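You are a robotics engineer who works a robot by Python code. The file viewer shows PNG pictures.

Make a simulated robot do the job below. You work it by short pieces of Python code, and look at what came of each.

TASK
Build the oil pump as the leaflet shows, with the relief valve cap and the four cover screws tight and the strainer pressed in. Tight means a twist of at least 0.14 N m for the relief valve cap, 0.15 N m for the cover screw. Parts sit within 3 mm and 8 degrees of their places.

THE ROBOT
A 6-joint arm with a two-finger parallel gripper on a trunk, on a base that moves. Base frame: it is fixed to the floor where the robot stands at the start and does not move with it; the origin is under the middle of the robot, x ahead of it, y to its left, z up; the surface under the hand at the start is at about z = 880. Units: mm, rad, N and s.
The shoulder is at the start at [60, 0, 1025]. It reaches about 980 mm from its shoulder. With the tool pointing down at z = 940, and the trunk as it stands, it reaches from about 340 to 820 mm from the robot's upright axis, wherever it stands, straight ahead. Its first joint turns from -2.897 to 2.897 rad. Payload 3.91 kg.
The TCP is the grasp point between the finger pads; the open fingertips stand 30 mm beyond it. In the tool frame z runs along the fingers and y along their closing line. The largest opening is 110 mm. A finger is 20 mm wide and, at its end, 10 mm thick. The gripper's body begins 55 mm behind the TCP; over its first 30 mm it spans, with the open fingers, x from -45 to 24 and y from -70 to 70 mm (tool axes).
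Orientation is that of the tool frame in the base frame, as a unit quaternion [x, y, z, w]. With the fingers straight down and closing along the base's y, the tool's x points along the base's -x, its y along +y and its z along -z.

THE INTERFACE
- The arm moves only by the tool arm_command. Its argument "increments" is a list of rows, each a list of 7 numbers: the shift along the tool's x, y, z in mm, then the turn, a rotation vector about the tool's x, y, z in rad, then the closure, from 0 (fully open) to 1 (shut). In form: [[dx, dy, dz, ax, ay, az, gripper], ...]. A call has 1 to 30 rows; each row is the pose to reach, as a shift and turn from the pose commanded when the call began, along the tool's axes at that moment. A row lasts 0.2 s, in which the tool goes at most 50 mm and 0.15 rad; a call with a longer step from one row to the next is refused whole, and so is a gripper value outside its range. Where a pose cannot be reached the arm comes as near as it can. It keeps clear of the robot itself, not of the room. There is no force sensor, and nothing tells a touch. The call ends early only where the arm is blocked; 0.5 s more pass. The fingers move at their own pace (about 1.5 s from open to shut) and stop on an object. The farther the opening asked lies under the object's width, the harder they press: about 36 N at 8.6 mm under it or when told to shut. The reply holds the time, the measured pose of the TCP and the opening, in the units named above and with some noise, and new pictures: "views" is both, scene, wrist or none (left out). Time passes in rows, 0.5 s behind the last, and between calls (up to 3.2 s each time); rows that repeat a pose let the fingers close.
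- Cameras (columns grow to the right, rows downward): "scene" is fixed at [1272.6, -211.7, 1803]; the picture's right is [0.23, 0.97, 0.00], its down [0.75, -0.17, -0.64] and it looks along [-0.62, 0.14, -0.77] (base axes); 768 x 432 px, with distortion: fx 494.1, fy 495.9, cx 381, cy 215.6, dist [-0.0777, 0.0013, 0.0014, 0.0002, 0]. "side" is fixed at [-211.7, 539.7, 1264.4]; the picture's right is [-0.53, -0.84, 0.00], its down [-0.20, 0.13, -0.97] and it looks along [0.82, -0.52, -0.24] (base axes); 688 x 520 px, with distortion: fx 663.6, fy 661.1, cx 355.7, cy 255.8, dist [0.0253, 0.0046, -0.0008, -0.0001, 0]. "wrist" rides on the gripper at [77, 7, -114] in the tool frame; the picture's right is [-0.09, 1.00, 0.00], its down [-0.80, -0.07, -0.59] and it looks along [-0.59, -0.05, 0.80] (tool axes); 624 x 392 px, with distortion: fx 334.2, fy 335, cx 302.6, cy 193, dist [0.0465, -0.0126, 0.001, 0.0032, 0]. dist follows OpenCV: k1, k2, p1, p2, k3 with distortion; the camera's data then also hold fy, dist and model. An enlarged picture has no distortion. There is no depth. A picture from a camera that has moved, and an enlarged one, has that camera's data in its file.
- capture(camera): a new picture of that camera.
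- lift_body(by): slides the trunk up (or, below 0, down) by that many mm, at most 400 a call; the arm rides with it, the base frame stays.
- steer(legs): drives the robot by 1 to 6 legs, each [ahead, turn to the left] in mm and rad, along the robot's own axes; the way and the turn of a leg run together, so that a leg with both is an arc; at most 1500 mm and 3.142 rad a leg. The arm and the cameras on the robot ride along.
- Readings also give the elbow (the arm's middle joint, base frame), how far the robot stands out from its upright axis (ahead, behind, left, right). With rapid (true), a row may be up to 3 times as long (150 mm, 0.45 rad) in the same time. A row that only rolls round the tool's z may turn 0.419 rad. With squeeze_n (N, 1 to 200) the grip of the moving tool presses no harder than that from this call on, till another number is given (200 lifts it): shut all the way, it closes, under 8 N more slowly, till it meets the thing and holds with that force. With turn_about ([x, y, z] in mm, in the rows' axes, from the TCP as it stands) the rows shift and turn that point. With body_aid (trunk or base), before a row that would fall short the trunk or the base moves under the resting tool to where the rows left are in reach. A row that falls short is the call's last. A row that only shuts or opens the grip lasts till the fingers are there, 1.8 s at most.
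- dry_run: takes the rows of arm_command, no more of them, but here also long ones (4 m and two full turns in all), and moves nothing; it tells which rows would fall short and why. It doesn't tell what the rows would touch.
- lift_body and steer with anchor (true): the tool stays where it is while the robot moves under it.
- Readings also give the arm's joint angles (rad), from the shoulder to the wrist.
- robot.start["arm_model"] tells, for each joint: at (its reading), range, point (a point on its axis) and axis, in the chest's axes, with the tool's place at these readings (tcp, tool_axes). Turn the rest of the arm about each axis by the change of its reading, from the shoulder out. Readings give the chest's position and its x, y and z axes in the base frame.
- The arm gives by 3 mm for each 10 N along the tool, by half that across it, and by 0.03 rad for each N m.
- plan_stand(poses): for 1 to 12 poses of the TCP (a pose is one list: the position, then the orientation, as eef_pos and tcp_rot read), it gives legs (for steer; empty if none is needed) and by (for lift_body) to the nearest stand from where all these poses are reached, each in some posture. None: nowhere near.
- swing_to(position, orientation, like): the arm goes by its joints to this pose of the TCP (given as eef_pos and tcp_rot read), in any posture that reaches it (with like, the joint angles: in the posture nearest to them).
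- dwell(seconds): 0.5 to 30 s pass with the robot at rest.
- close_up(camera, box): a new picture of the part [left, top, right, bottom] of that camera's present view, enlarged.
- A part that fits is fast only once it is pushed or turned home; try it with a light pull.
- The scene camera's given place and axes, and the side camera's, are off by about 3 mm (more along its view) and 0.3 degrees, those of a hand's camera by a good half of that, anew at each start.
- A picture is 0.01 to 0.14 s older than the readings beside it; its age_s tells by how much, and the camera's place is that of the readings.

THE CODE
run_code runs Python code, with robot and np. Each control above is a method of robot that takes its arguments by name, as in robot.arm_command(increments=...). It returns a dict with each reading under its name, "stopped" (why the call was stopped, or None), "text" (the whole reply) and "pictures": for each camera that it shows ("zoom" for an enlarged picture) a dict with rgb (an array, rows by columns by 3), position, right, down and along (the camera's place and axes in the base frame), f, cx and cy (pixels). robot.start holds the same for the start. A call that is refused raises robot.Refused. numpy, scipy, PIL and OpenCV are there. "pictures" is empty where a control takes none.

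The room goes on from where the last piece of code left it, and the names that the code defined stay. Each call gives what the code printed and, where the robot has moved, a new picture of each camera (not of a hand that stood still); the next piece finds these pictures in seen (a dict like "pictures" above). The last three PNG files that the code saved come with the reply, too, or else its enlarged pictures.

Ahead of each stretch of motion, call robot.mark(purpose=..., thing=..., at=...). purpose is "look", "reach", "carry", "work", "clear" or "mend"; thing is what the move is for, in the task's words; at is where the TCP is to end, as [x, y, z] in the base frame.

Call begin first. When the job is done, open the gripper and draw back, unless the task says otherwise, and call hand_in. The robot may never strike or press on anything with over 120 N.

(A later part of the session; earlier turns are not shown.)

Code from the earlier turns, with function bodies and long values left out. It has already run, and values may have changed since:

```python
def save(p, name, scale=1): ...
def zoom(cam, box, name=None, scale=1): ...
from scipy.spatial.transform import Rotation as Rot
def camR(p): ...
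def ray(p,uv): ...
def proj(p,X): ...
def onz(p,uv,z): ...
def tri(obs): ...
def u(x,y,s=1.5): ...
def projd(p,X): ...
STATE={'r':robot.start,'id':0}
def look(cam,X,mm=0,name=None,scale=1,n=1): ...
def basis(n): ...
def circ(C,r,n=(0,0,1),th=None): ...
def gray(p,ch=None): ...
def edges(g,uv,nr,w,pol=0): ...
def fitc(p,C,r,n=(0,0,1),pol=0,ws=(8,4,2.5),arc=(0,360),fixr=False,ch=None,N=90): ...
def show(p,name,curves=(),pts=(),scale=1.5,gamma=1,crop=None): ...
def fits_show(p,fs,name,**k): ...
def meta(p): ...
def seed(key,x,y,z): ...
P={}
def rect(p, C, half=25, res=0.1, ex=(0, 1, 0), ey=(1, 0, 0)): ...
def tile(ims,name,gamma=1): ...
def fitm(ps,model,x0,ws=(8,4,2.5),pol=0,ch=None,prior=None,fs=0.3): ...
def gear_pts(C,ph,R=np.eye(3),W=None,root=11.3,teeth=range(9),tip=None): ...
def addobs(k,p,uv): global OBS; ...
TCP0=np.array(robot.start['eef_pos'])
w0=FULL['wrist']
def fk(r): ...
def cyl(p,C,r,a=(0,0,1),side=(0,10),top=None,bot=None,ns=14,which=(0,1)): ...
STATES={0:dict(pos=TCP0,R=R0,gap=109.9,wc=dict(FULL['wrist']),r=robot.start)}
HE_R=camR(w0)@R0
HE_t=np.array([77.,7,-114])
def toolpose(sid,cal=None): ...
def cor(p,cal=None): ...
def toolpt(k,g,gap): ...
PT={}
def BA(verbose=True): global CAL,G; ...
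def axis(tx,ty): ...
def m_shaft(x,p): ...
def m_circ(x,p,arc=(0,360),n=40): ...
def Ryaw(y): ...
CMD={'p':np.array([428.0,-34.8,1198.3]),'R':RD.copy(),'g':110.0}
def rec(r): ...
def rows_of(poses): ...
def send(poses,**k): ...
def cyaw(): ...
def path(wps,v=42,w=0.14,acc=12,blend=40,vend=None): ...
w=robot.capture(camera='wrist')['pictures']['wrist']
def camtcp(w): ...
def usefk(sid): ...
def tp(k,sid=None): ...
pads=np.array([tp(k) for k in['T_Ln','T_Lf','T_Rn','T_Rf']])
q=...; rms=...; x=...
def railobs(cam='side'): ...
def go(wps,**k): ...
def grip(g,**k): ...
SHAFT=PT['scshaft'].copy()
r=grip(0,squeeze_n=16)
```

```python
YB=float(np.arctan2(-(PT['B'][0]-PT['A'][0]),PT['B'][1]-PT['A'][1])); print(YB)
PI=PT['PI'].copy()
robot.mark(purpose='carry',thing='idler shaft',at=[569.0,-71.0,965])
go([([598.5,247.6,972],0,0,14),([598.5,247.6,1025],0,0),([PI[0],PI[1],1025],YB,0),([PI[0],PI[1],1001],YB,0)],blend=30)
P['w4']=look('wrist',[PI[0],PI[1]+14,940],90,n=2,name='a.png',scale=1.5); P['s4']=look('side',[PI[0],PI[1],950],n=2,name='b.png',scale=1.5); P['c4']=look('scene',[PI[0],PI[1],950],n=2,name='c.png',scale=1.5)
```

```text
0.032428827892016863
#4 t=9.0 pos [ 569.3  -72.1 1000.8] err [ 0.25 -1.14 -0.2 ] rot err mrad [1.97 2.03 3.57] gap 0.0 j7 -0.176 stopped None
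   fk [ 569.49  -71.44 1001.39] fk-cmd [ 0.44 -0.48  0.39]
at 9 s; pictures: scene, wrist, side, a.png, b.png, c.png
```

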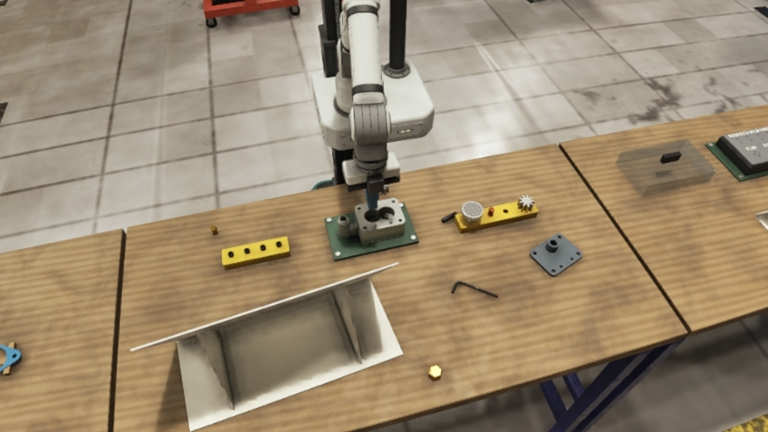

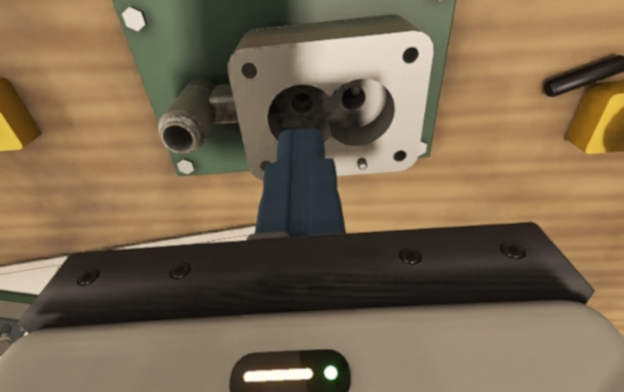

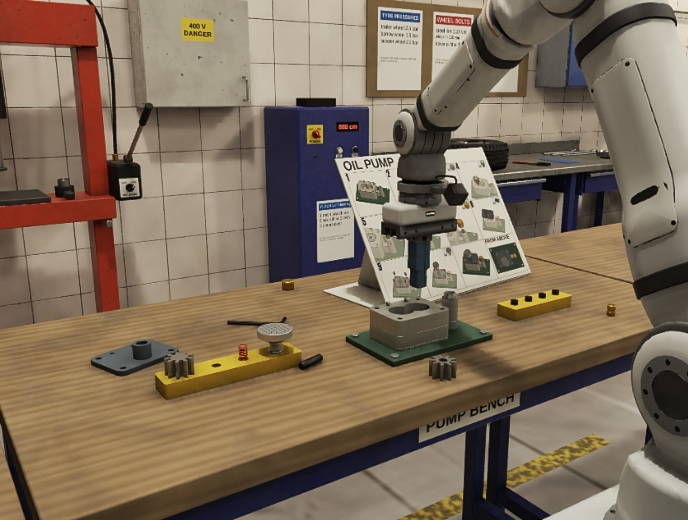

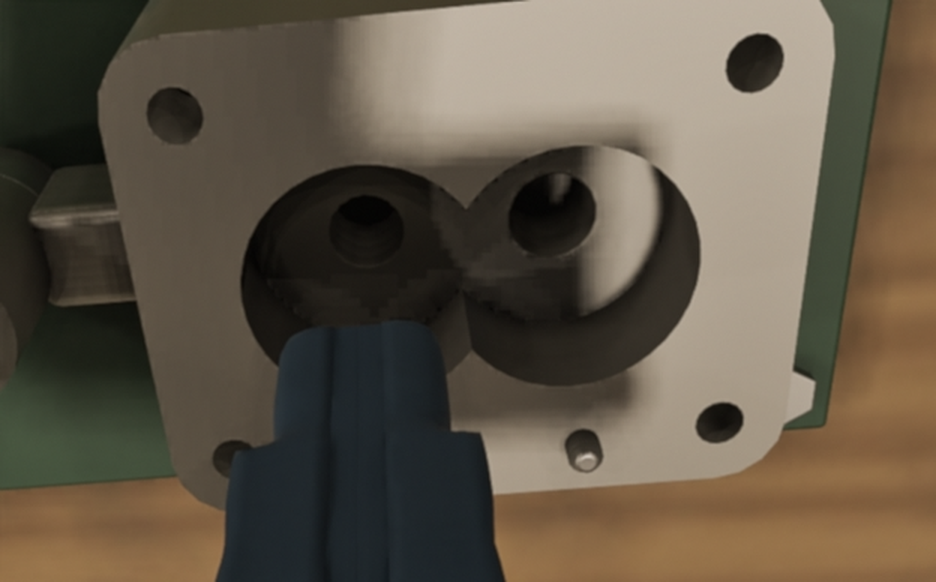

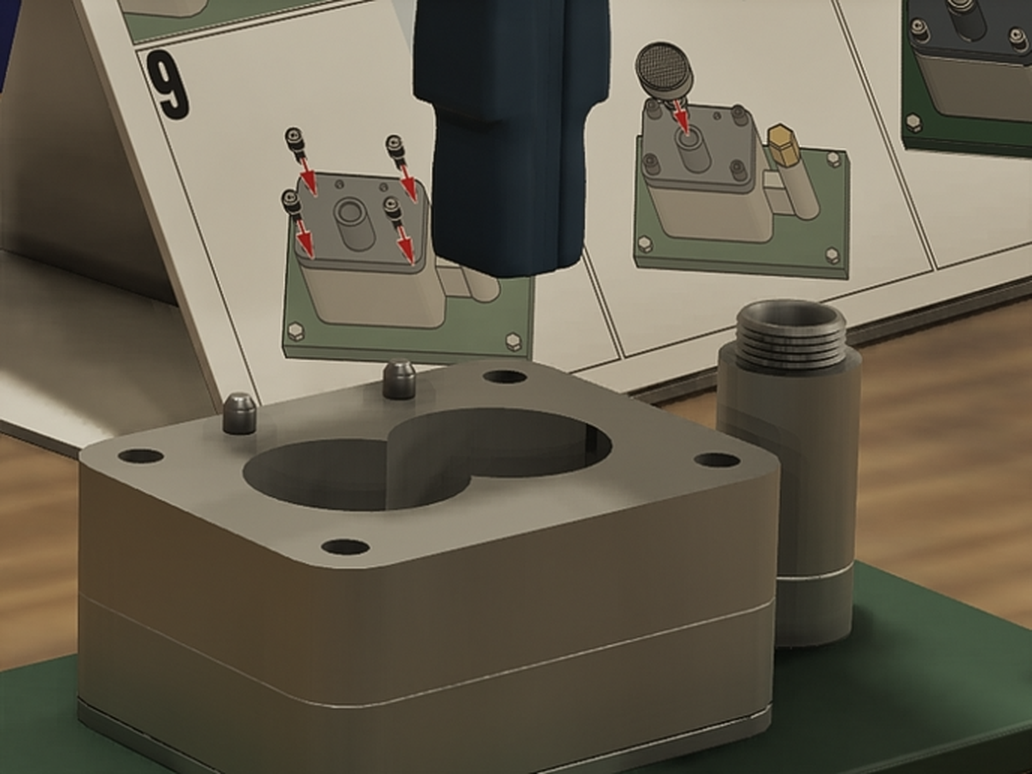

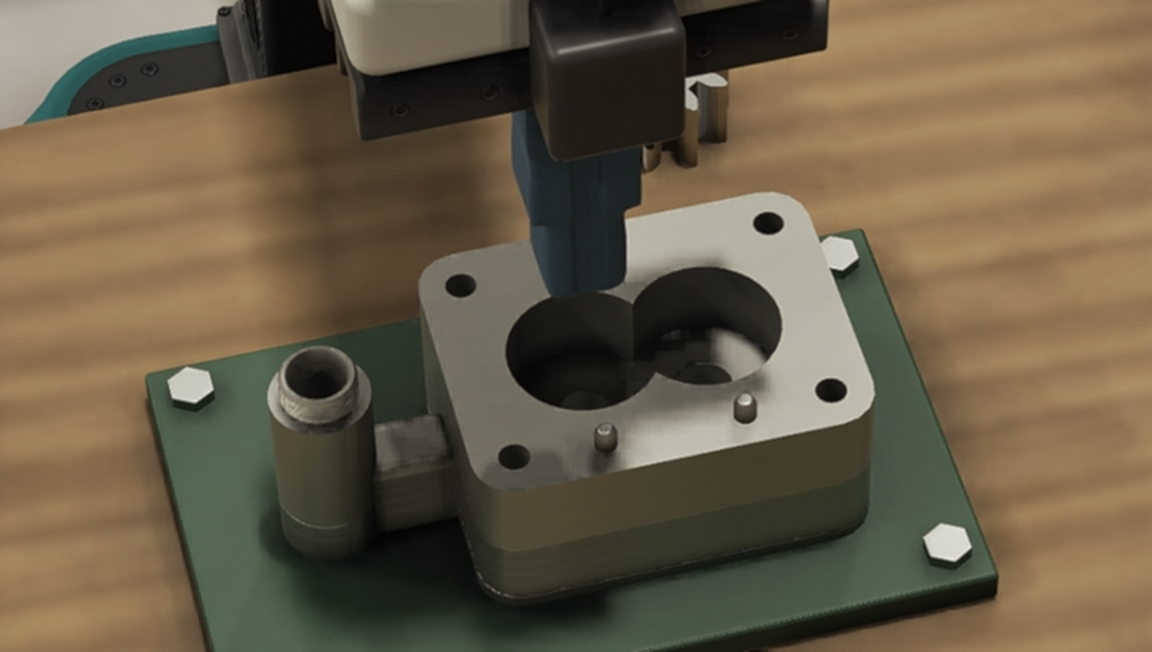

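```python
P['s4r']=look('side',[590,190,905],130,n=2,name='a.png',scale=1.5); P['c4r']=look('scene',[590,200,905],n=2)
q=cor(P['c4r']); show(q,'b.png',[circ(SHAFT-[0,0,21],6.5)],pts=proj(q,gear_pts(PT['drive'],np.radians(31.9))[0]))
P['w4r']=look('wrist',[565,115,886],n=2,name='c.png',scale=1.5)
sv_=dict(CMD); CMD.update(STATES[3]['cmd'])
for p_,R_,g_ in path([([598.5,247.6,972],0,0,14),([598.5,247.6,1025],0,0),([PI[0],PI[1],1025],YB,0),([PI[0],PI[1],1001],YB,0)],blend=30): print(p_,g_)
CMD.update(sv_)
print(STATES[3]['r']['text']); print(STATES[4]['r']['text'])
```

```text
[598.5  247.6  949.86] 0.0
[598.5  247.6  963.96] 0.0
[598.5  247.6  986.77] 0.0
[ 597.94  241.55 1019.14] 0.0
[ 594.36  202.83 1025.  ] 0.0
[ 590.65  162.64 1025.  ] 0.0
[ 586.93  122.45 1025.  ] 0.0
[ 583.21   82.26 1025.  ] 0.0
[ 579.5    42.07 1025.  ] 0.0
[ 575.78    1.89 1025.  ] 0.0
[ 572.2   -36.83 1025.  ] 0.0
[ 569.53  -65.74 1024.  ] 0.0
[ 569.05  -70.96 1007.98] 0.0
[ 569.05  -70.96 1001.  ] 0.0
t: 5.7
eef_pos: [598.4, 248.4, 942.6]
tcp_rot: [0.001, 1.0, -0.001, -0.001]
finger_gap: 10.9
joint angles: [-0.431, 0.63, 0.0, 1.541, 0.0, 0.97, 0.435]
elbow: [301.8, 109.6, 1328.4]
joints allow a turn about the tool's z of: [2.443, -3.316]
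trunk travel left (down, up): [-450.0, 160.0]
robot x, y, heading: [-0.4, -0.9, 0.001]
stands out: [655.0, 260.0, 304.0, 263.0]
chest position: [0.5, 0.1, 1024.9]
chest axes: [[1.0, 0.0, -0.0002], [0.0, 1.0, -0.0001], [0.0002, 0.0001, 1.0]]
t: 9.0
eef_pos: [569.3, -72.1, 1000.8]
tcp_rot: [-0.018, 1.0, 0.001, -0.001]
finger_gap: 0.0
joint angles: [0.14, 0.387, 0.0, 1.775, 0.002, 0.981, -0.176]
elbow: [247.0, -25.5, 1381.4]
joints allow a turn about the tool's z of: [3.142, -2.793]
trunk travel left (down, up): [-450.0, 160.0]
robot x, y, heading: [-0.4, -0.9, 0.001]
stands out: [618.0, 260.0, 263.0, 263.0]
chest position: [0.6, -0.0, 1025.0]
chest axes: [[1.0, 0.0, -0.0003], [0.0, 1.0, 0.0], [0.0003, 0.0, 1.0]]
at 9 s; pictures: a.png, b.png, c.png
```

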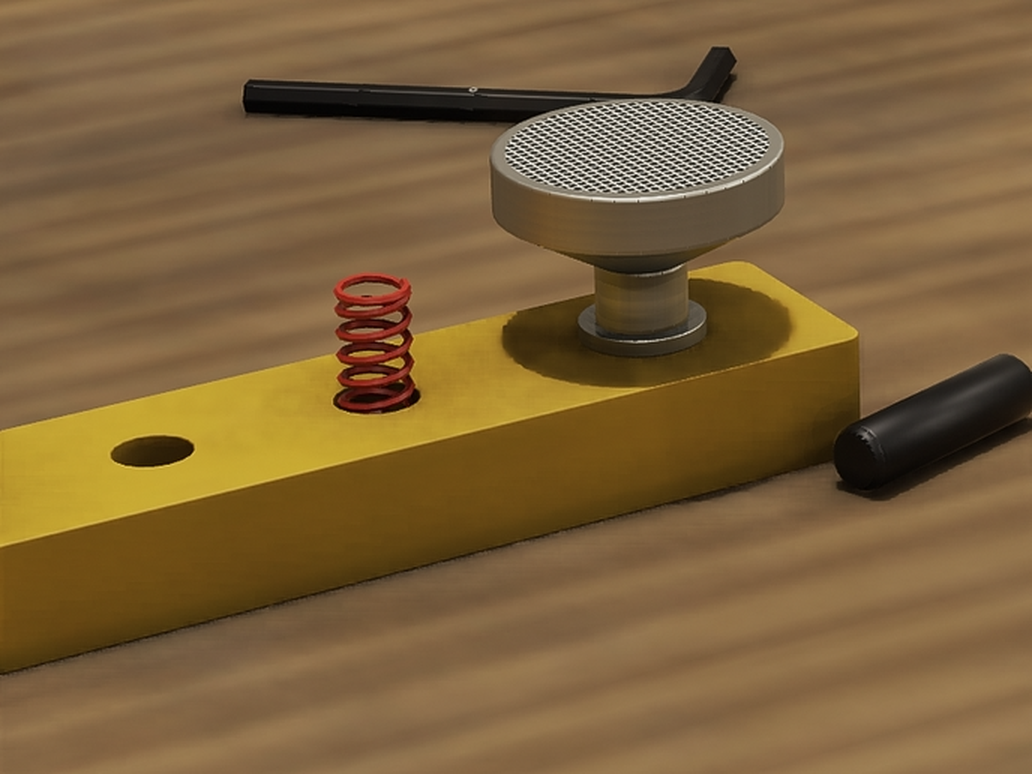

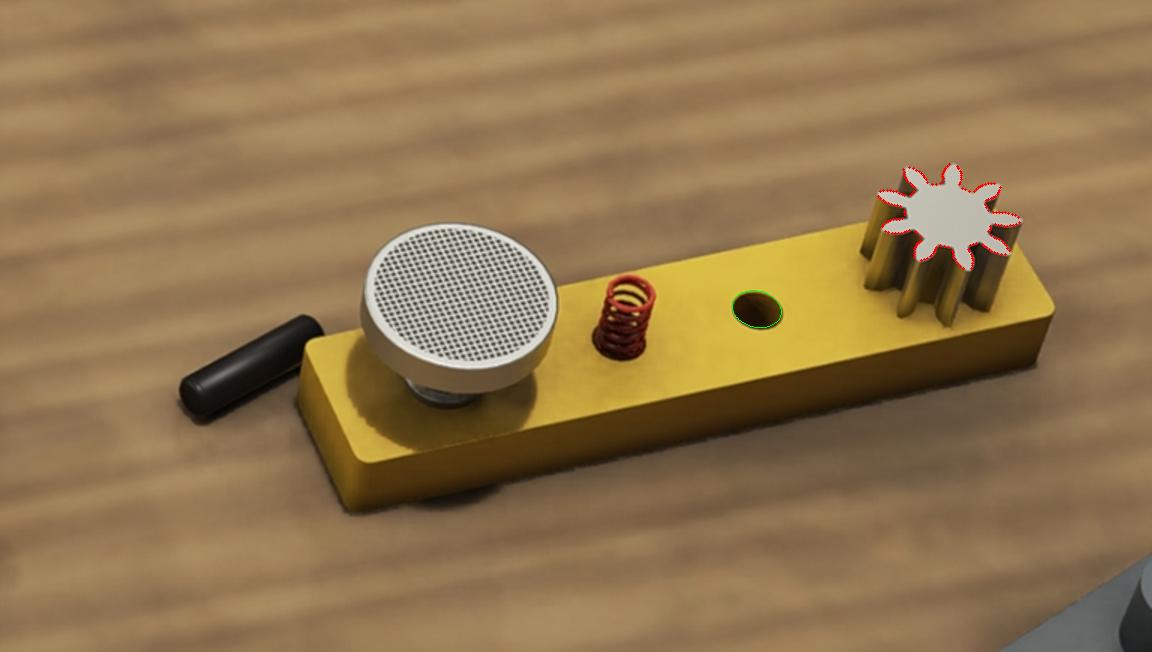

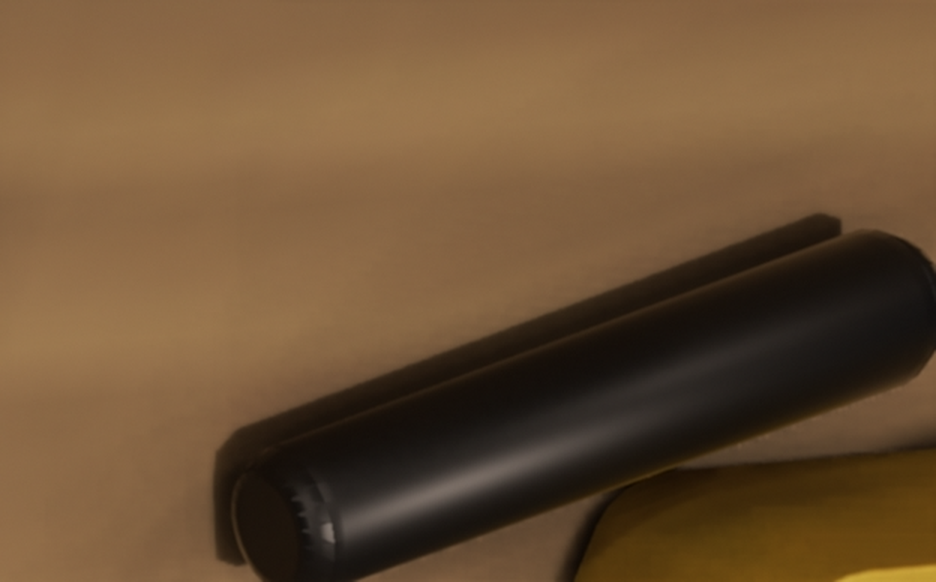

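```python
# add this wrist view of the body to the calibration
q=cor(P['w4'])
for k in 'ABC':
    f=fitc(q,PT[k],3.9,pol=1,ws=(8,4,2)); print(k,f['C']-PT[k],f['r'],f['rms']); addobs(k,P['w4'],f['uv'])
f=fitc(q,PT['PD'],19.6,pol=1,arc=(-50,150),fixr=True); print(f['C']-PT['PD'],f['rms']); addobs('PD',P['w4'],f['uv'])
railobs(); BA()
print(toolpose(4)[0],CMD['p'])
P['s5']=look('side',[568,120,886],n=2); P['c5']=look('scene',[568,120,886],n=2); P['w5']=look('wrist',[566,122,886],60,n=2)
qc=cor(P['c4r']); e1=onz(qc,u(190,402),886); e2=onz(qc,u(316,326),886); print(e1,e2)
def m_ly(x,p):
    a=np.array([np.cos(x[2]),np.sin(x[2]),0]); C=np.array([x[0],x[1],x[3]])
    return cyl(p,C,5.9,a,side=(3,36),which=(0,1))
ps=[cor(P[k]) for k in['s5','c5','w5']]
ang=np.arctan2(*(e1-e2)[[1,0]])
ims=[np.array(show(p,None,[circ(e1,5.9,e1-e2),circ(e2,5.9,e1-e2)],scale=1,gamma=.6)) for p in ps]
tile(ims[:2],'a.png'); tile(ims[2:],'b.png')
tile([rect(ps[1],[575,115,902],60,0.2),rect(ps[1],[575,115,886],60,0.2)],'c.png',0.7)
```

```text
A [ 0.69 -0.17  0.  ] 4.002829217877912 0.09911109824372945
B [ 0.64 -0.07  0.  ] 3.952075929430015 0.06368493227362164
C [ 0.72 -0.03  0.  ] 3.9259553192389447 0.044125883767665706
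[ 0.71 -0.02  0.  ] 0.12214510718092857
rail 0 [ 0.01 -0.18 -0.21] 0.17
rail 1 [ 0.01 -0.17 -0.21] 0.15
rail 2 [ 0.  -0.1 -0.2] 0.14
rail 3 [ 0.   -0.08 -0.19] 0.15
cost 21.42876373793421 222
scene [ 1.37  0.57  0.84 -3.96 -1.45  0.36]
side [-0.15 -1.41 -2.   -1.01  0.42 -0.9 ]
wrist [ 1.84 -0.23 -0.09 -5.65 -0.42 -1.12]
g [ 23.53 -64.21  45.96  25.21   9.59   0.96  29.79]
st 0 [ 0.27 -0.21  0.31 -0.04 -0.98 -0.18]
st 1 [ 0.01  0.13 -0.16 -0.27 -0.21 -0.05]
st 4 [-0.32  0.1  -0.1  -0.4   0.66 -0.11]
A [541.13 -96.98 938.1 ]; B [538.44 -15.02 938.12]; C [596.39 -13.11 938.11]; D [599.07 -95.07 938.1 ]; PD [568.21 -39.08 938.12]; PI [569.3  -71.   938.11]; cA [720.64 272.69 888.12]; cB [690.92 349.11 888.13]; cd2 [755.17 349.4  888.13]; drive [597.27 297.92 925.96]; idler [445.62 -21.82 903.82]; sc1 [ 576.55 -290.91  910.11]; sc2 [ 577.74 -326.89  910.11]; sc3 [ 578.92 -362.85  910.11]; sc4 [ 580.12 -398.83  910.11]; scshaft [598.51 248.01 923.32]; 
[('T_Ln', 'side', 0, [-0.67, -0.18]), ('T_Rf', 'scene', 0, [-0.32, 0.29]), ('T_Rn', 'scene', 0, [0.33, -0.25]), ('T_Rf', 'scene', 1, [0.15, 0.34]), ('T_Rn', 'scene', 1, [-0.47, 0.06])]
[ 569.17  -71.34 1001.29] [ 569.05  -70.96 1001.  ]
[582.34  95.74 886.  ] [564.67 137.22 886.  ]
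at 9 s; pictures: a.png, b.png, c.png
```

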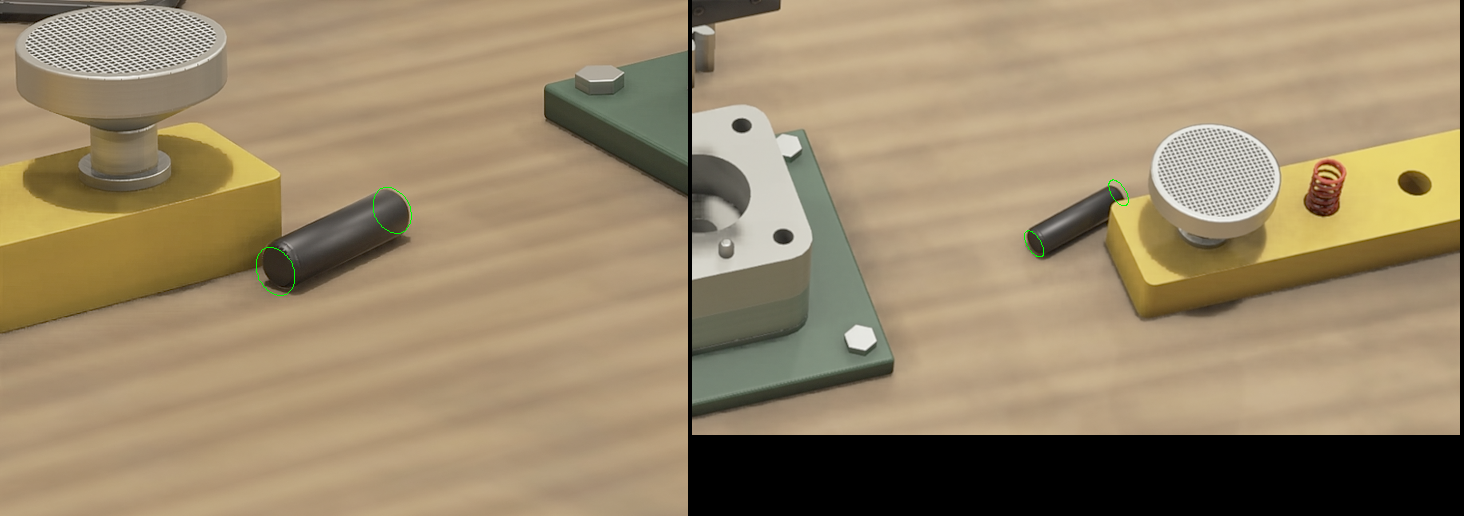

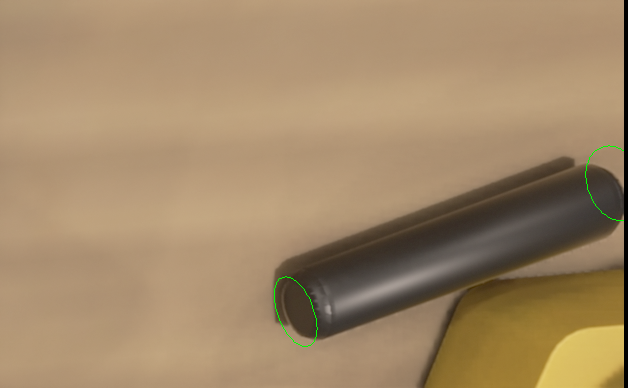

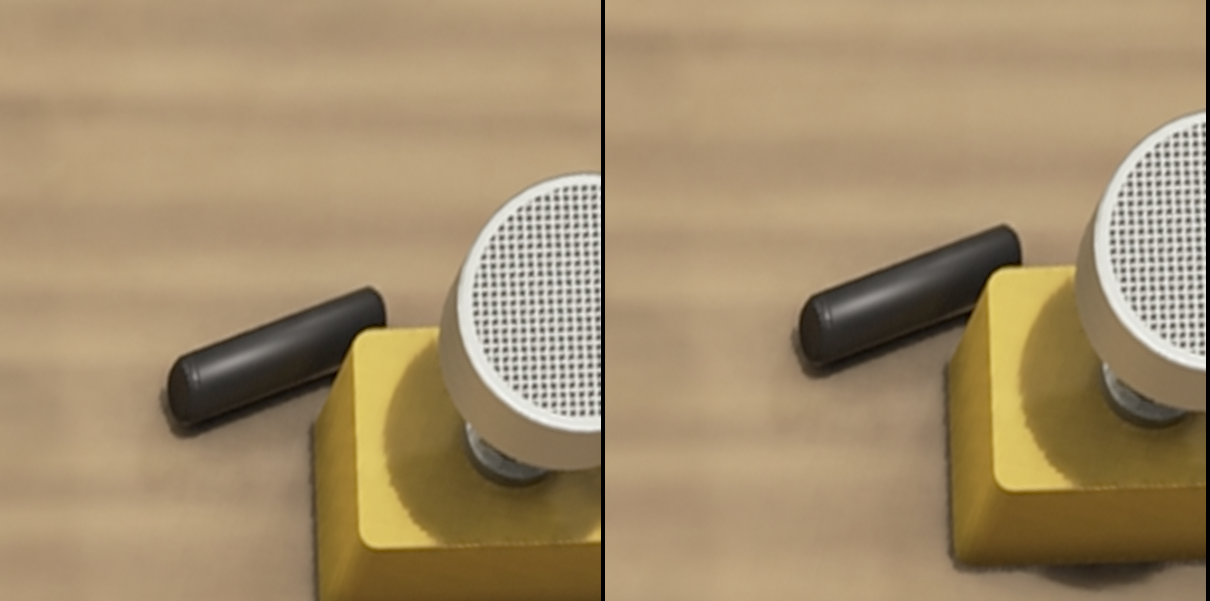

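```python
ps=[cor(P[k]) for k in['s5','c5','w5']]
Ea=tri([(ps[1],(344,243)),(ps[2],(298,308))])[0]; Eb=onz(ps[0],(278,268),885.9); print(Ea,Eb)
def m_ly(x,p):
    a=np.array([np.cos(x[2]),np.sin(x[2]),0]); C=np.array([x[0],x[1],x[3]])
    X,N,T=cyl(p,C,5.9,a,side=(3,26 if p['cam']=='scene' else 36))
    th=np.radians(np.linspace(-60,60,10)); b=np.cross([0,0,1],a)
    return X,N,T
x,rms,e=fitm(ps,m_ly,[Ea[0],Ea[1],np.arctan2(*(Ea-Eb)[[1,0]]),885.9],pol=1,prior=lambda x:(x[1]-Ea[1])*5,ch=(1,0,0)); print(x,np.degrees(x[2]),rms)
Ea=np.array([x[0],x[1],x[3]]); sdir=-np.array([np.cos(x[2]),np.sin(x[2]),0])
tile([np.array(show(p,None,[circ(Ea,4.7,sdir),circ(Ea+42*sdir,4.7,sdir)],pts=proj(p,m_ly(x,p)[0]),scale=2,gamma=.6))[y0:y0+400,x0:x0+500] for p,(x0,y0) in zip(ps,[(450,300),(550,250),(500,330)])],'a.png')
CMD.update(yaw=cyaw(),tilt=0.0)
def Ryt(y,t): return Ryaw(y)@Rot.from_euler('y',t).as_matrix()
def path(wps,v=36,w=0.135,acc=9,blend=35):
    """wps: (xyz, yaw or (yaw,tilt), gap[, speed])"""
    yt=lambda a:(a,0.) if np.isscalar(a) else a
    Q=[np.r_[CMD['p'],CMD['yaw'],CMD['tilt'],CMD['g'],v]]+[np.r_[q[0],yt(q[1]),q[2],q[3] if len(q)>3 else v] for q in wps]
    L=lambda a,b:max(np.linalg.norm(a[:3]-b[:3]),np.linalg.norm(a[3:5]-b[3:5])*v/w,1e-6)
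    D=[Q[0].copy()]; D[0][6]=Q[1][6]; cur=Q[0]
    def line(a,b,sp):
        for t in np.linspace(0,1,120)[1:]: q=a+(b-a)*t; q[6]=sp; D.append(q)
    for i in range(1,len(Q)):
        if i==len(Q)-1: line(cur,Q[i],Q[i][6]); break
        l0,l1=L(Q[i-1],Q[i]),L(Q[i],Q[i+1]); b=min(blend,0.45*l0,0.45*l1)
        a=Q[i]+(Q[i-1]-Q[i])*b/l0; c=Q[i]+(Q[i+1]-Q[i])*b/l1; line(cur,a,Q[i][6])
        for t in np.linspace(0,1,40)[1:]: q=(1-t)**2*a+2*t*(1-t)*Q[i]+t*t*c; q[6]=Q[i][6] if t<0.5 else Q[i+1][6]; D.append(q)
        cur=c
    D=np.array(D); ds=np.array([L(D[i],D[i+1]) for i in range(len(D)-1)]); sp=D[:,6].copy(); sp[0]=min(sp[0],1); sp[-1]=min(sp[-1],1)
    for i in range(1,len(D)): sp[i]=min(sp[i],np.sqrt(sp[i-1]**2+2*acc*ds[i-1]))
    for i in range(len(D)-2,-1,-1): sp[i]=min(sp[i],np.sqrt(sp[i+1]**2+2*acc*ds[i]))
    T=np.r_[0,np.cumsum(2*ds/(sp[1:]+sp[:-1]))]; n=max(1,int(np.ceil(T[-1])))
    S=np.array([np.interp(np.linspace(0,T[-1],n+1)[1:],T,D[:,j]) for j in range(6)]).T
    return [(s[:3],Ryt(s[3],s[4]),round(s[5],3),s[3],s[4]) for s in S]
def rows_of(poses):
    return [[float(v) for v in list(CMD['R'].T@(q[0]-CMD['p']))+list(Rot.from_matrix(CMD['R'].T@q[1]).as_rotvec())+[np.clip(1-q[2]/110,0,1)]] for q in poses]
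def send(poses,**k):
    for i in range(0,len(poses),30):
        ch=poses[i:i+30]; r=robot.arm_command(increments=rows_of(ch),views='none',**k); q=ch[-1]
        CMD.update(p=np.array(q[0],float),R=q[1],g=q[2],yaw=q[3],tilt=q[4]); rec(r); usefk(STATE['id'])
        if r['stopped']: print(r['text']); raise RuntimeError('stopped')
    return r
def grip(g,**k): return send([(CMD['p'],CMD['R'],g,CMD['yaw'],CMD['tilt'])],**k)
TH=np.radians(40); YS=float(np.arctan2(-sdir[1],-sdir[0])); Rg=Ryt(YS,TH); print(np.degrees(YS),Rg)
# pad corner 1 mm over the bench, contact line from 4 to 14 mm behind the shaft's end
cross=Ea+14*sdir; xt=-10+(885.9-881)/np.sin(TH); tipc=cross-xt*Rg[:,0]; TCPg=tipc-30*Rg[:,2]; print(xt,tipc,TCPg)
pre=TCPg-22*Rg[:,2]
pp=path([([590,20,1020],(-0.6,0.3),20),(TCPg-70*Rg[:,2]+[0,0,25],(YS,TH),26),(pre,(YS,TH),26,18)])
print(len(pp),robot.dry_run(increments=rows_of(pp))['text'])
def handpts(p,R,g):
    L=[[x,y,z] for x in(-24,24) for y in(-66,66) for z in(-55,-105)]+[[-45,y,z] for y in(-17,17) for z in(-55,-80,-100)]+[[x,s*(g/2+10),30] for x in(-10,10) for s in(-1,1)]+[[77+a,7+b,-114+c] for a in(-25,30) for b in(-25,25) for c in(-25,22)]
    return p+np.array(L)@R.T
def clear_pump(X):
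    lo=np.array([530,-152,880]);hi=np.array([608,-3,950]); return np.linalg.norm(np.maximum(np.maximum(lo-X,X-hi),0),axis=1).min()
print([round(clear_pump(handpts(*q[:3]))) for q in pp], clear_pump(handpts(TCPg,Rg,26)))
```

```text
[581.89  96.56 885.5 ] [566.42 135.52 885.9 ]
[581.32  96.56  -1.21 886.3 ] -69.44858554518768 0.16291124164582366
-69.44858554518768 [[-0.27  0.94 -0.23]
 [ 0.72  0.35  0.6 ]
 [ 0.64  0.   -0.77]]
-2.376953248384014 [575.77 111.38 887.83] [582.54  93.32 910.81]
18 every row is in reach
[21, 23, 24, 27, 30, 34, 36, 36, 35, 37, 42, 48, 55, 38, 23, 8, 10, 10] 8.48742800183095
at 9 s; pictures: scene, wrist, side, a.png
```

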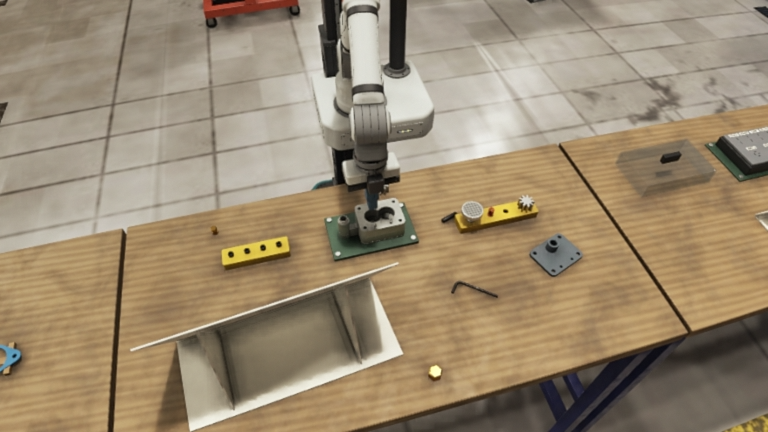

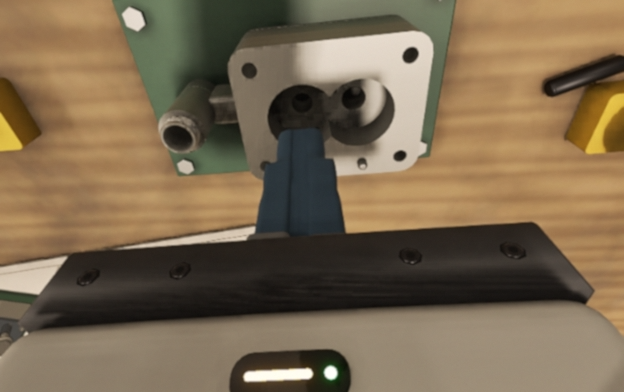

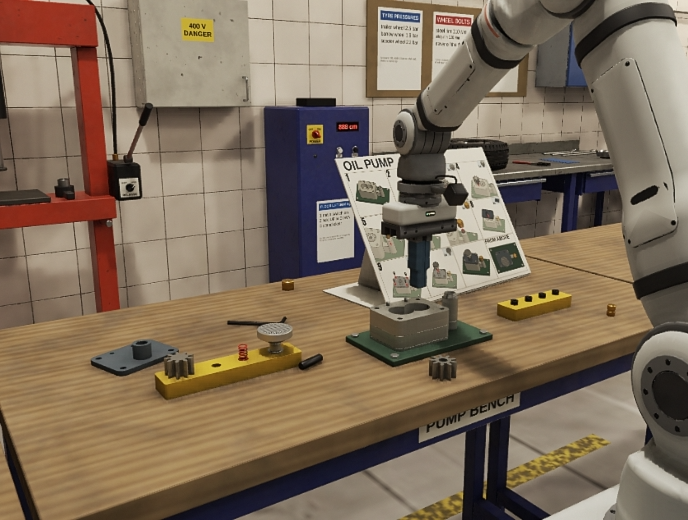

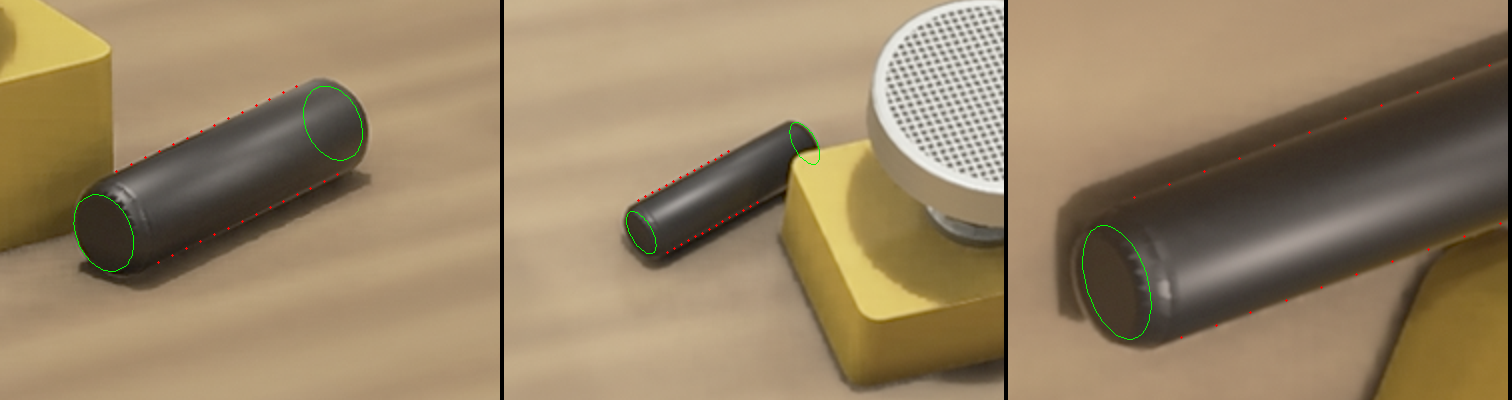

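```python
cross=Ea+11.7*sdir; cross[2]=885.9; tipc=cross-xt*Rg[:,0]; TCPg=tipc-30*Rg[:,2]; pre=TCPg-14*Rg[:,2]+[0,0,6]
pp=path([([590,30,1020],(-0.6,0.3),16),(TCPg-40*Rg[:,2]+[0,0,45],(YS,TH),21),(pre,(YS,TH),21,14)])
print(TCPg,[round(clear_pump(handpts(*q[:3]))) for q in pp], clear_pump(handpts(TCPg,Rg,21)))
robot.mark(purpose='mend',thing='fallen idler shaft',at=[float(v) for v in TCPg])
send(pp,squeeze_n=200)
def padpts(sid=None): return np.array([tp(k,sid) for k in['T_Ln','T_Lf','T_Rn','T_Rf']])
def three(X,curves=(),mmw=60,gamma=0.65,pts=None):
    out={}
    for c,nm in zip(['wrist','side','scene'],'abc'):
        p=look(c,X,mmw if c=='wrist' else 0,n=1); q=cor(p); out[c]=p
        PP=padpts() if pts is None else np.r_[padpts(),pts]
        show(q,nm+'.png',curves,pts=proj(q,PP),gamma=gamma,scale=1.5)
    return out
V=three(cross+[0,0,8],[circ(Ea,4.7,sdir),circ(Ea+42*sdir,4.7,sdir)])
```

```text
[583.35  91.17 910.41] [21, 23, 25, 28, 31, 34, 38, 42, 44, 50, 57, 59, 49, 35, 22, 12, 13, 9] 7.772427389322999
#5 t=13.2 pos [586.3  83.6 927. ] err [-0.21  0.86 -0.13] rot err mrad [-3.51  3.92  3.07] gap 21.0 j7 0.777 stopped None
at 13 s; pictures: scene, wrist, side, a.png, b.png, c.png
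```

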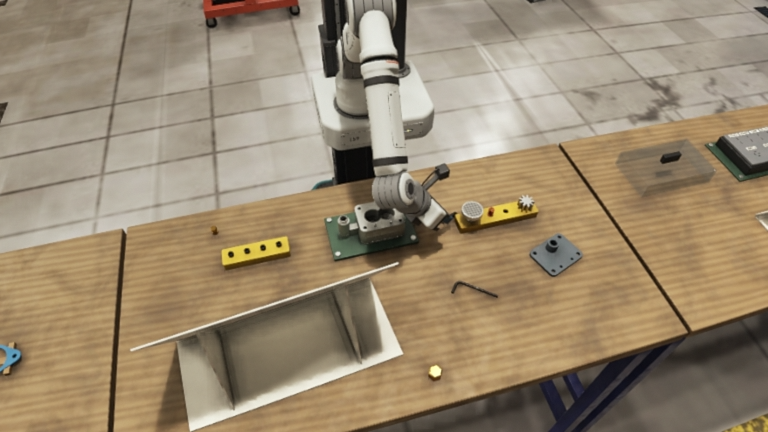

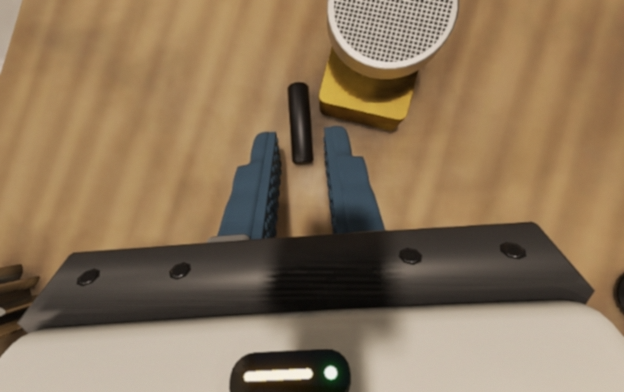

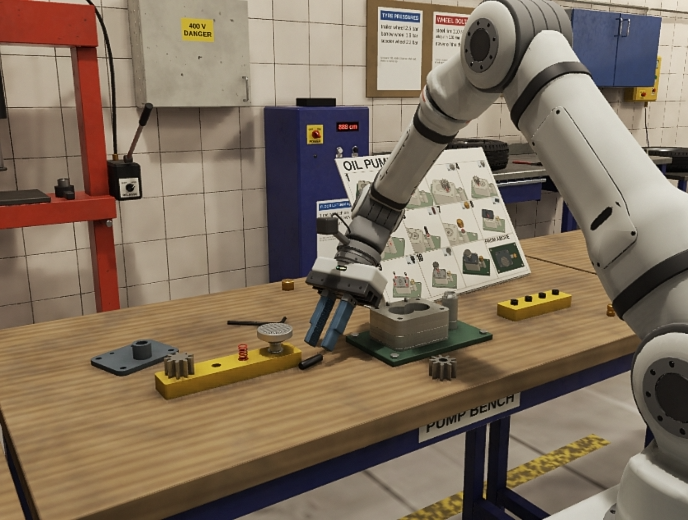

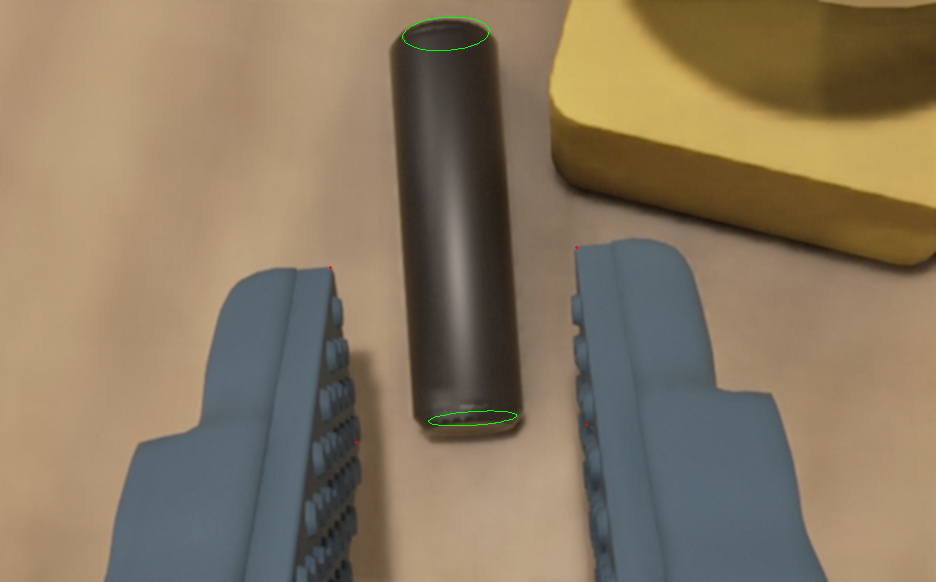

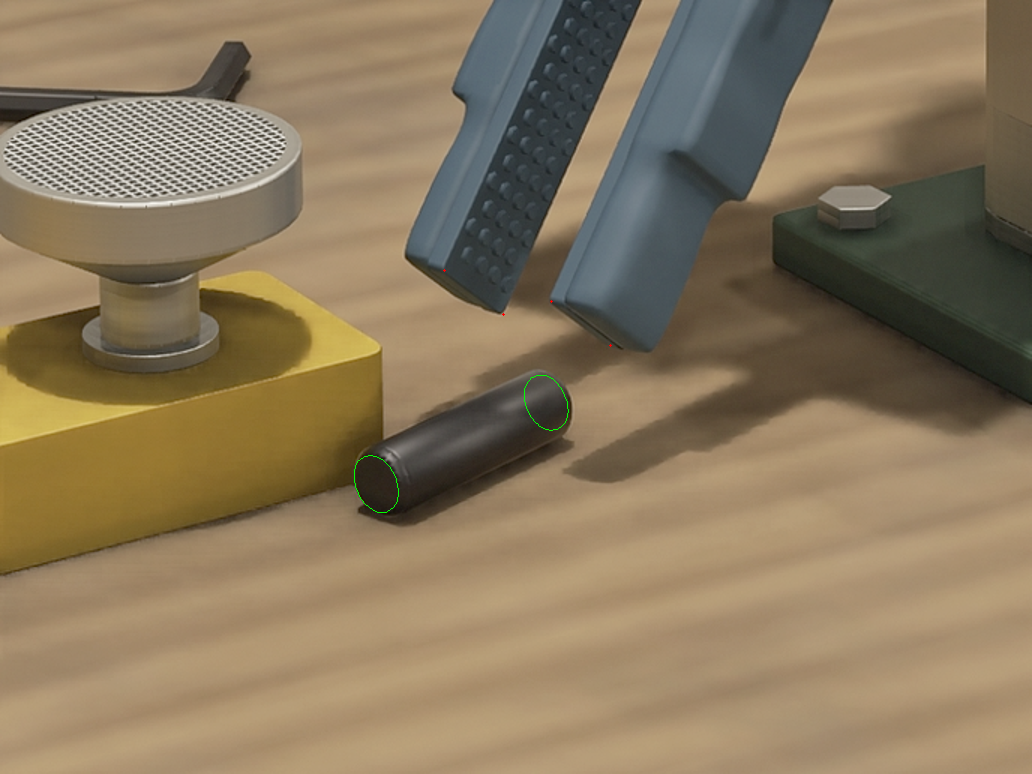

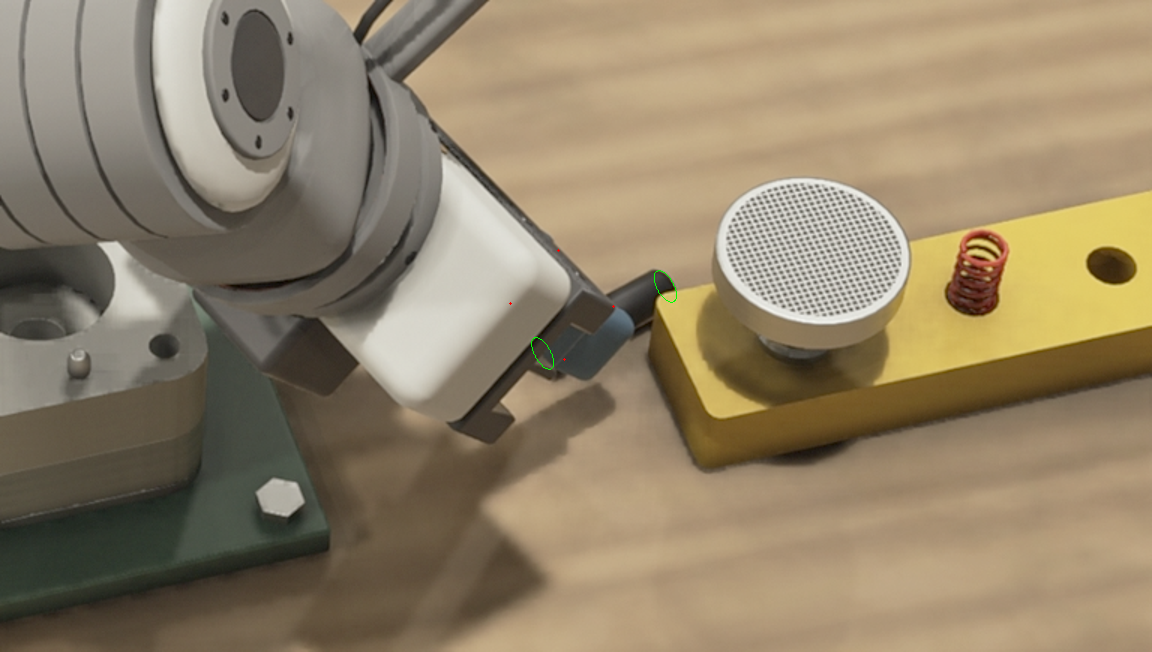

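```python
go([(TCPg+[0,-0.4,0],(YS,TH),20,8)])
grip(0)
Vg=look('side',cross+[0,0,8]); SG=STATE['id']
go([(TCPg+[-6,-6,22],(YS,TH),0,8)])
def carried(X,s0,s1=None):
    s1=STATE['id'] if s1 is None else s1; t0,R0_=toolpose(s0); t1,R1=toolpose(s1); return (np.array(X)-t0)@R0_@R1.T+t1
V=three(carried(cross,SG),[carried(circ(Ea,4.7,sdir),SG),carried(circ(Ea+42*sdir,4.7,sdir),SG)])
show(cor(Vg),'c.png',[circ(Ea,4.7,sdir),circ(Ea+42*sdir,4.7,sdir)],gamma=.65)
```

```text
#6 t=14.5 pos [583.4  90.4 912.3] err [ 0.05 -0.37  1.89] rot err mrad [-3.51  3.92  3.07] gap 21.0 j7 0.759 stopped None
   fk [584.41  90.84 911.02] fk-cmd [1.06 0.07 0.61]
#7 t=15.2 pos [583.1  90.6 910.3] err [-0.25 -0.17 -0.11] rot err mrad [-3.51  3.92  3.07] gap 10.7 j7 0.759 stopped None
#8 t=16.6 pos [577.4  85.3 932.7] err [0.05 0.13 0.29] rot err mrad [-3.51  3.92  3.07] gap 10.7 j7 0.773 stopped None
   fk [578.12  84.26 932.58] fk-cmd [ 0.77 -0.91  0.17]
at 17 s; pictures: scene, wrist, side, a.png, b.png, c.png
```

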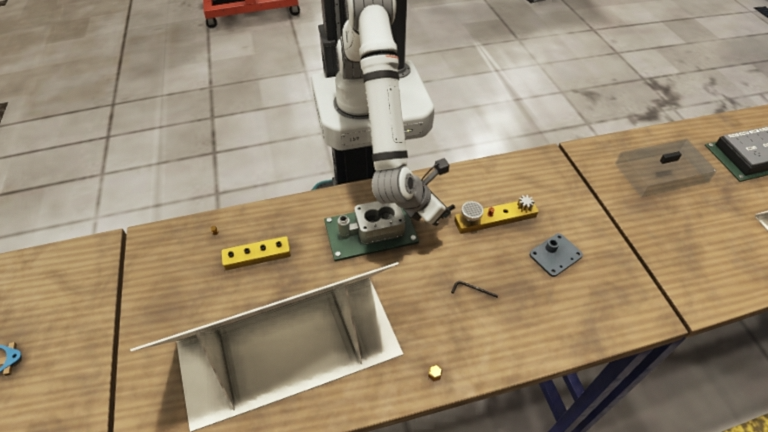

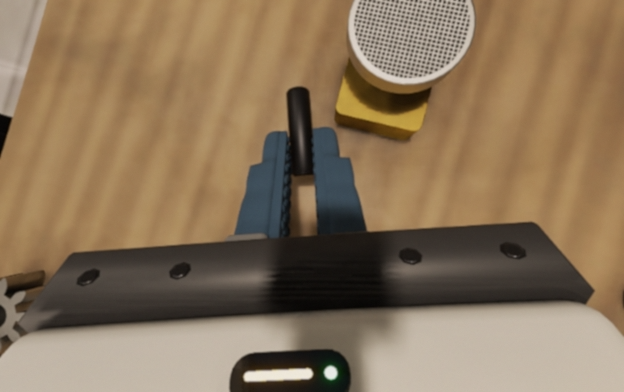

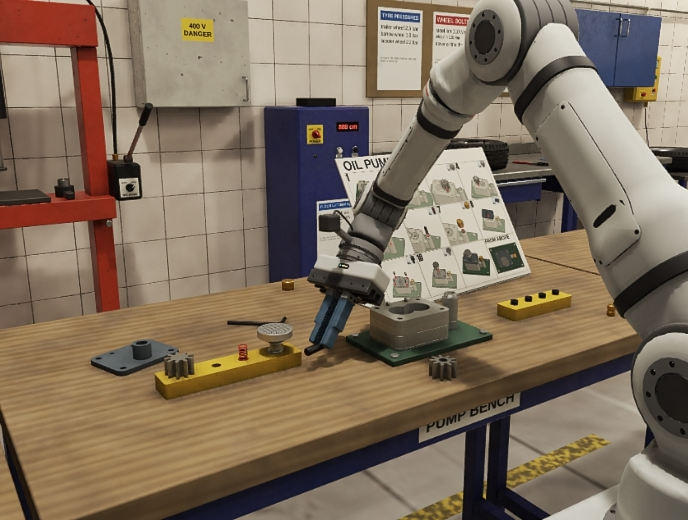

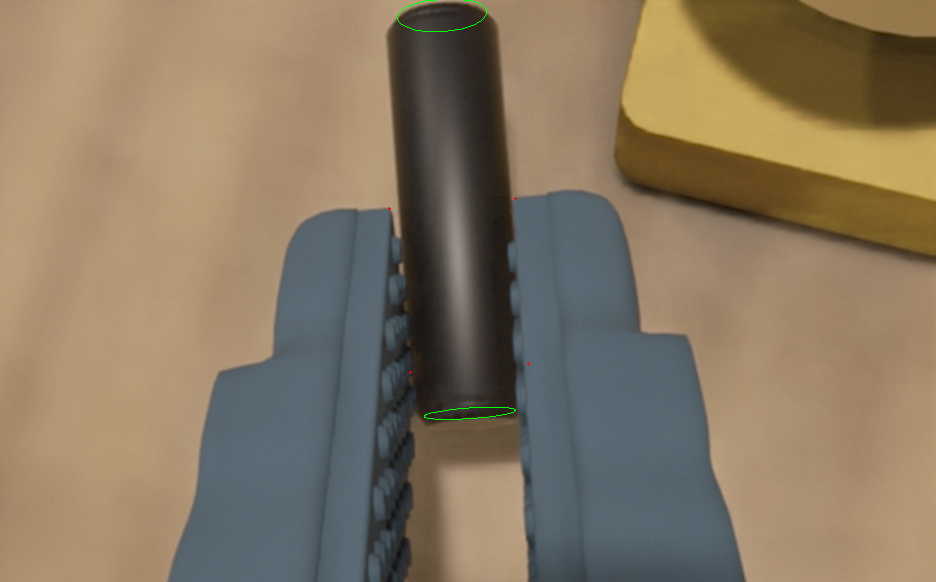

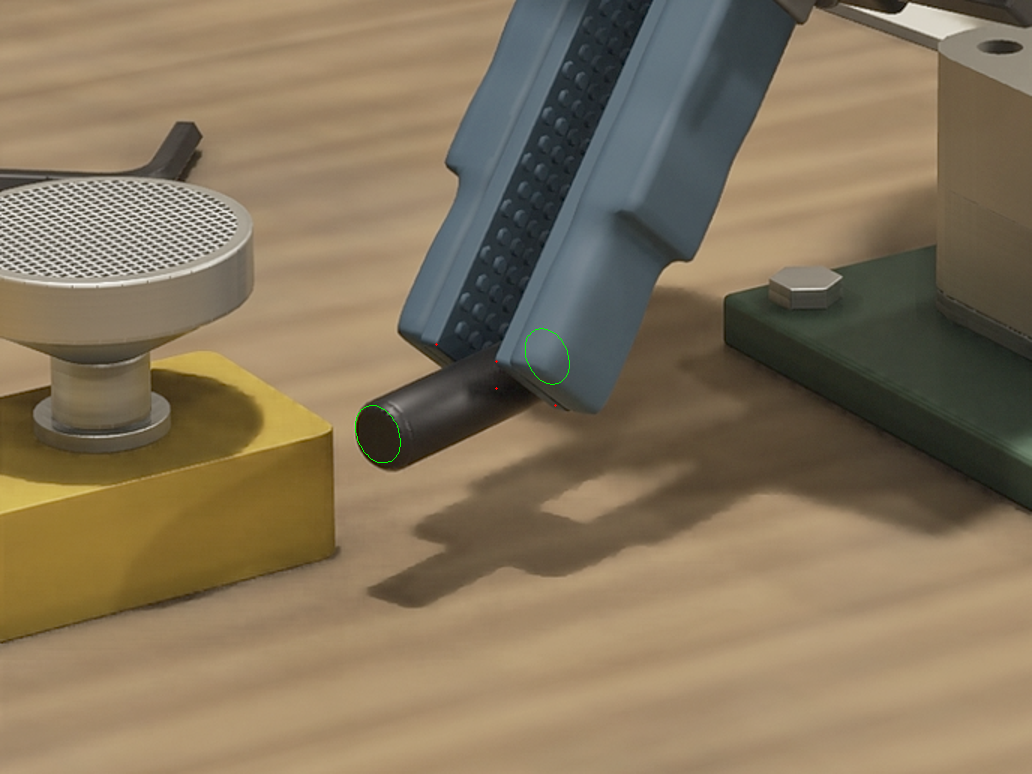

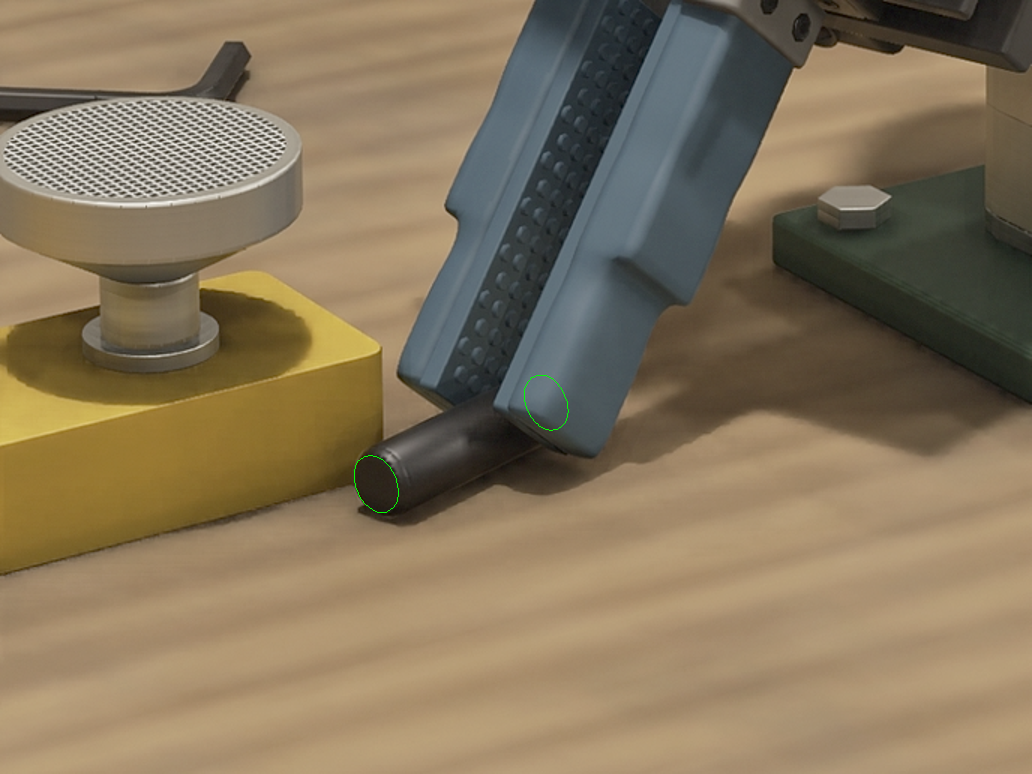

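```python
t0,R0_=toolpose(SG); topT=(Ea-t0)@R0_; axT=sdir@R0_; botT=topT+42*axT; print(topT,axT,botT)
TV=-np.arctan2(axT[0],axT[2]); print(np.degrees(TV), Ryt(YS,TV)@axT)
def tcp_for(ptT,X,y,t): return np.array(X,float)-Ryt(y,t)@ptT
STAND=np.array([530,95,880.1])
wps=[(tcp_for(topT,[565,93,935],YS,np.radians(25)),(YS,np.radians(25)),0),(tcp_for(topT,[548,94,948],YS,np.radians(-5)),(YS,np.radians(-5)),0),(tcp_for(topT,[534,95,946],YS,np.radians(-35)),(YS,np.radians(-35)),0),(tcp_for(botT,STAND+[0,0,16],YS,TV),(YS,TV),0),(tcp_for(botT,STAND+[0,0,4],YS,TV),(YS,TV),0,8)]
pp=path(wps,w=0.12); print(len(pp),robot.dry_run(increments=rows_of(pp))['text'])
print([round(clear_pump(handpts(*q[:2],11))) for q in pp],[round(handpts(*q[:2],11)[:,2].min()) for q in pp],[round((q[0]+q[1]@botT)[2]) for q in pp])
```

```text
[-10.42  -0.03  22.15] [0.77 0.   0.64] [21.79  0.03 49.1 ]
-50.07764550112892 [ 0.  0. -1.]
18 every row is in reach
[18, 21, 31, 47, 61, 73, 84, 92, 91, 90, 89, 89, 89, 88, 88, 88, 88, 88] [905, 909, 916, 925, 930, 932, 935, 938, 936, 934, 931, 929, 927, 923, 920, 918, 911, 905] [910, 912, 917, 921, 922, 920, 919, 918, 916, 912, 909, 907, 904, 901, 898, 896, 889, 884]
at 17 s; pictures: scene, wrist, side
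```

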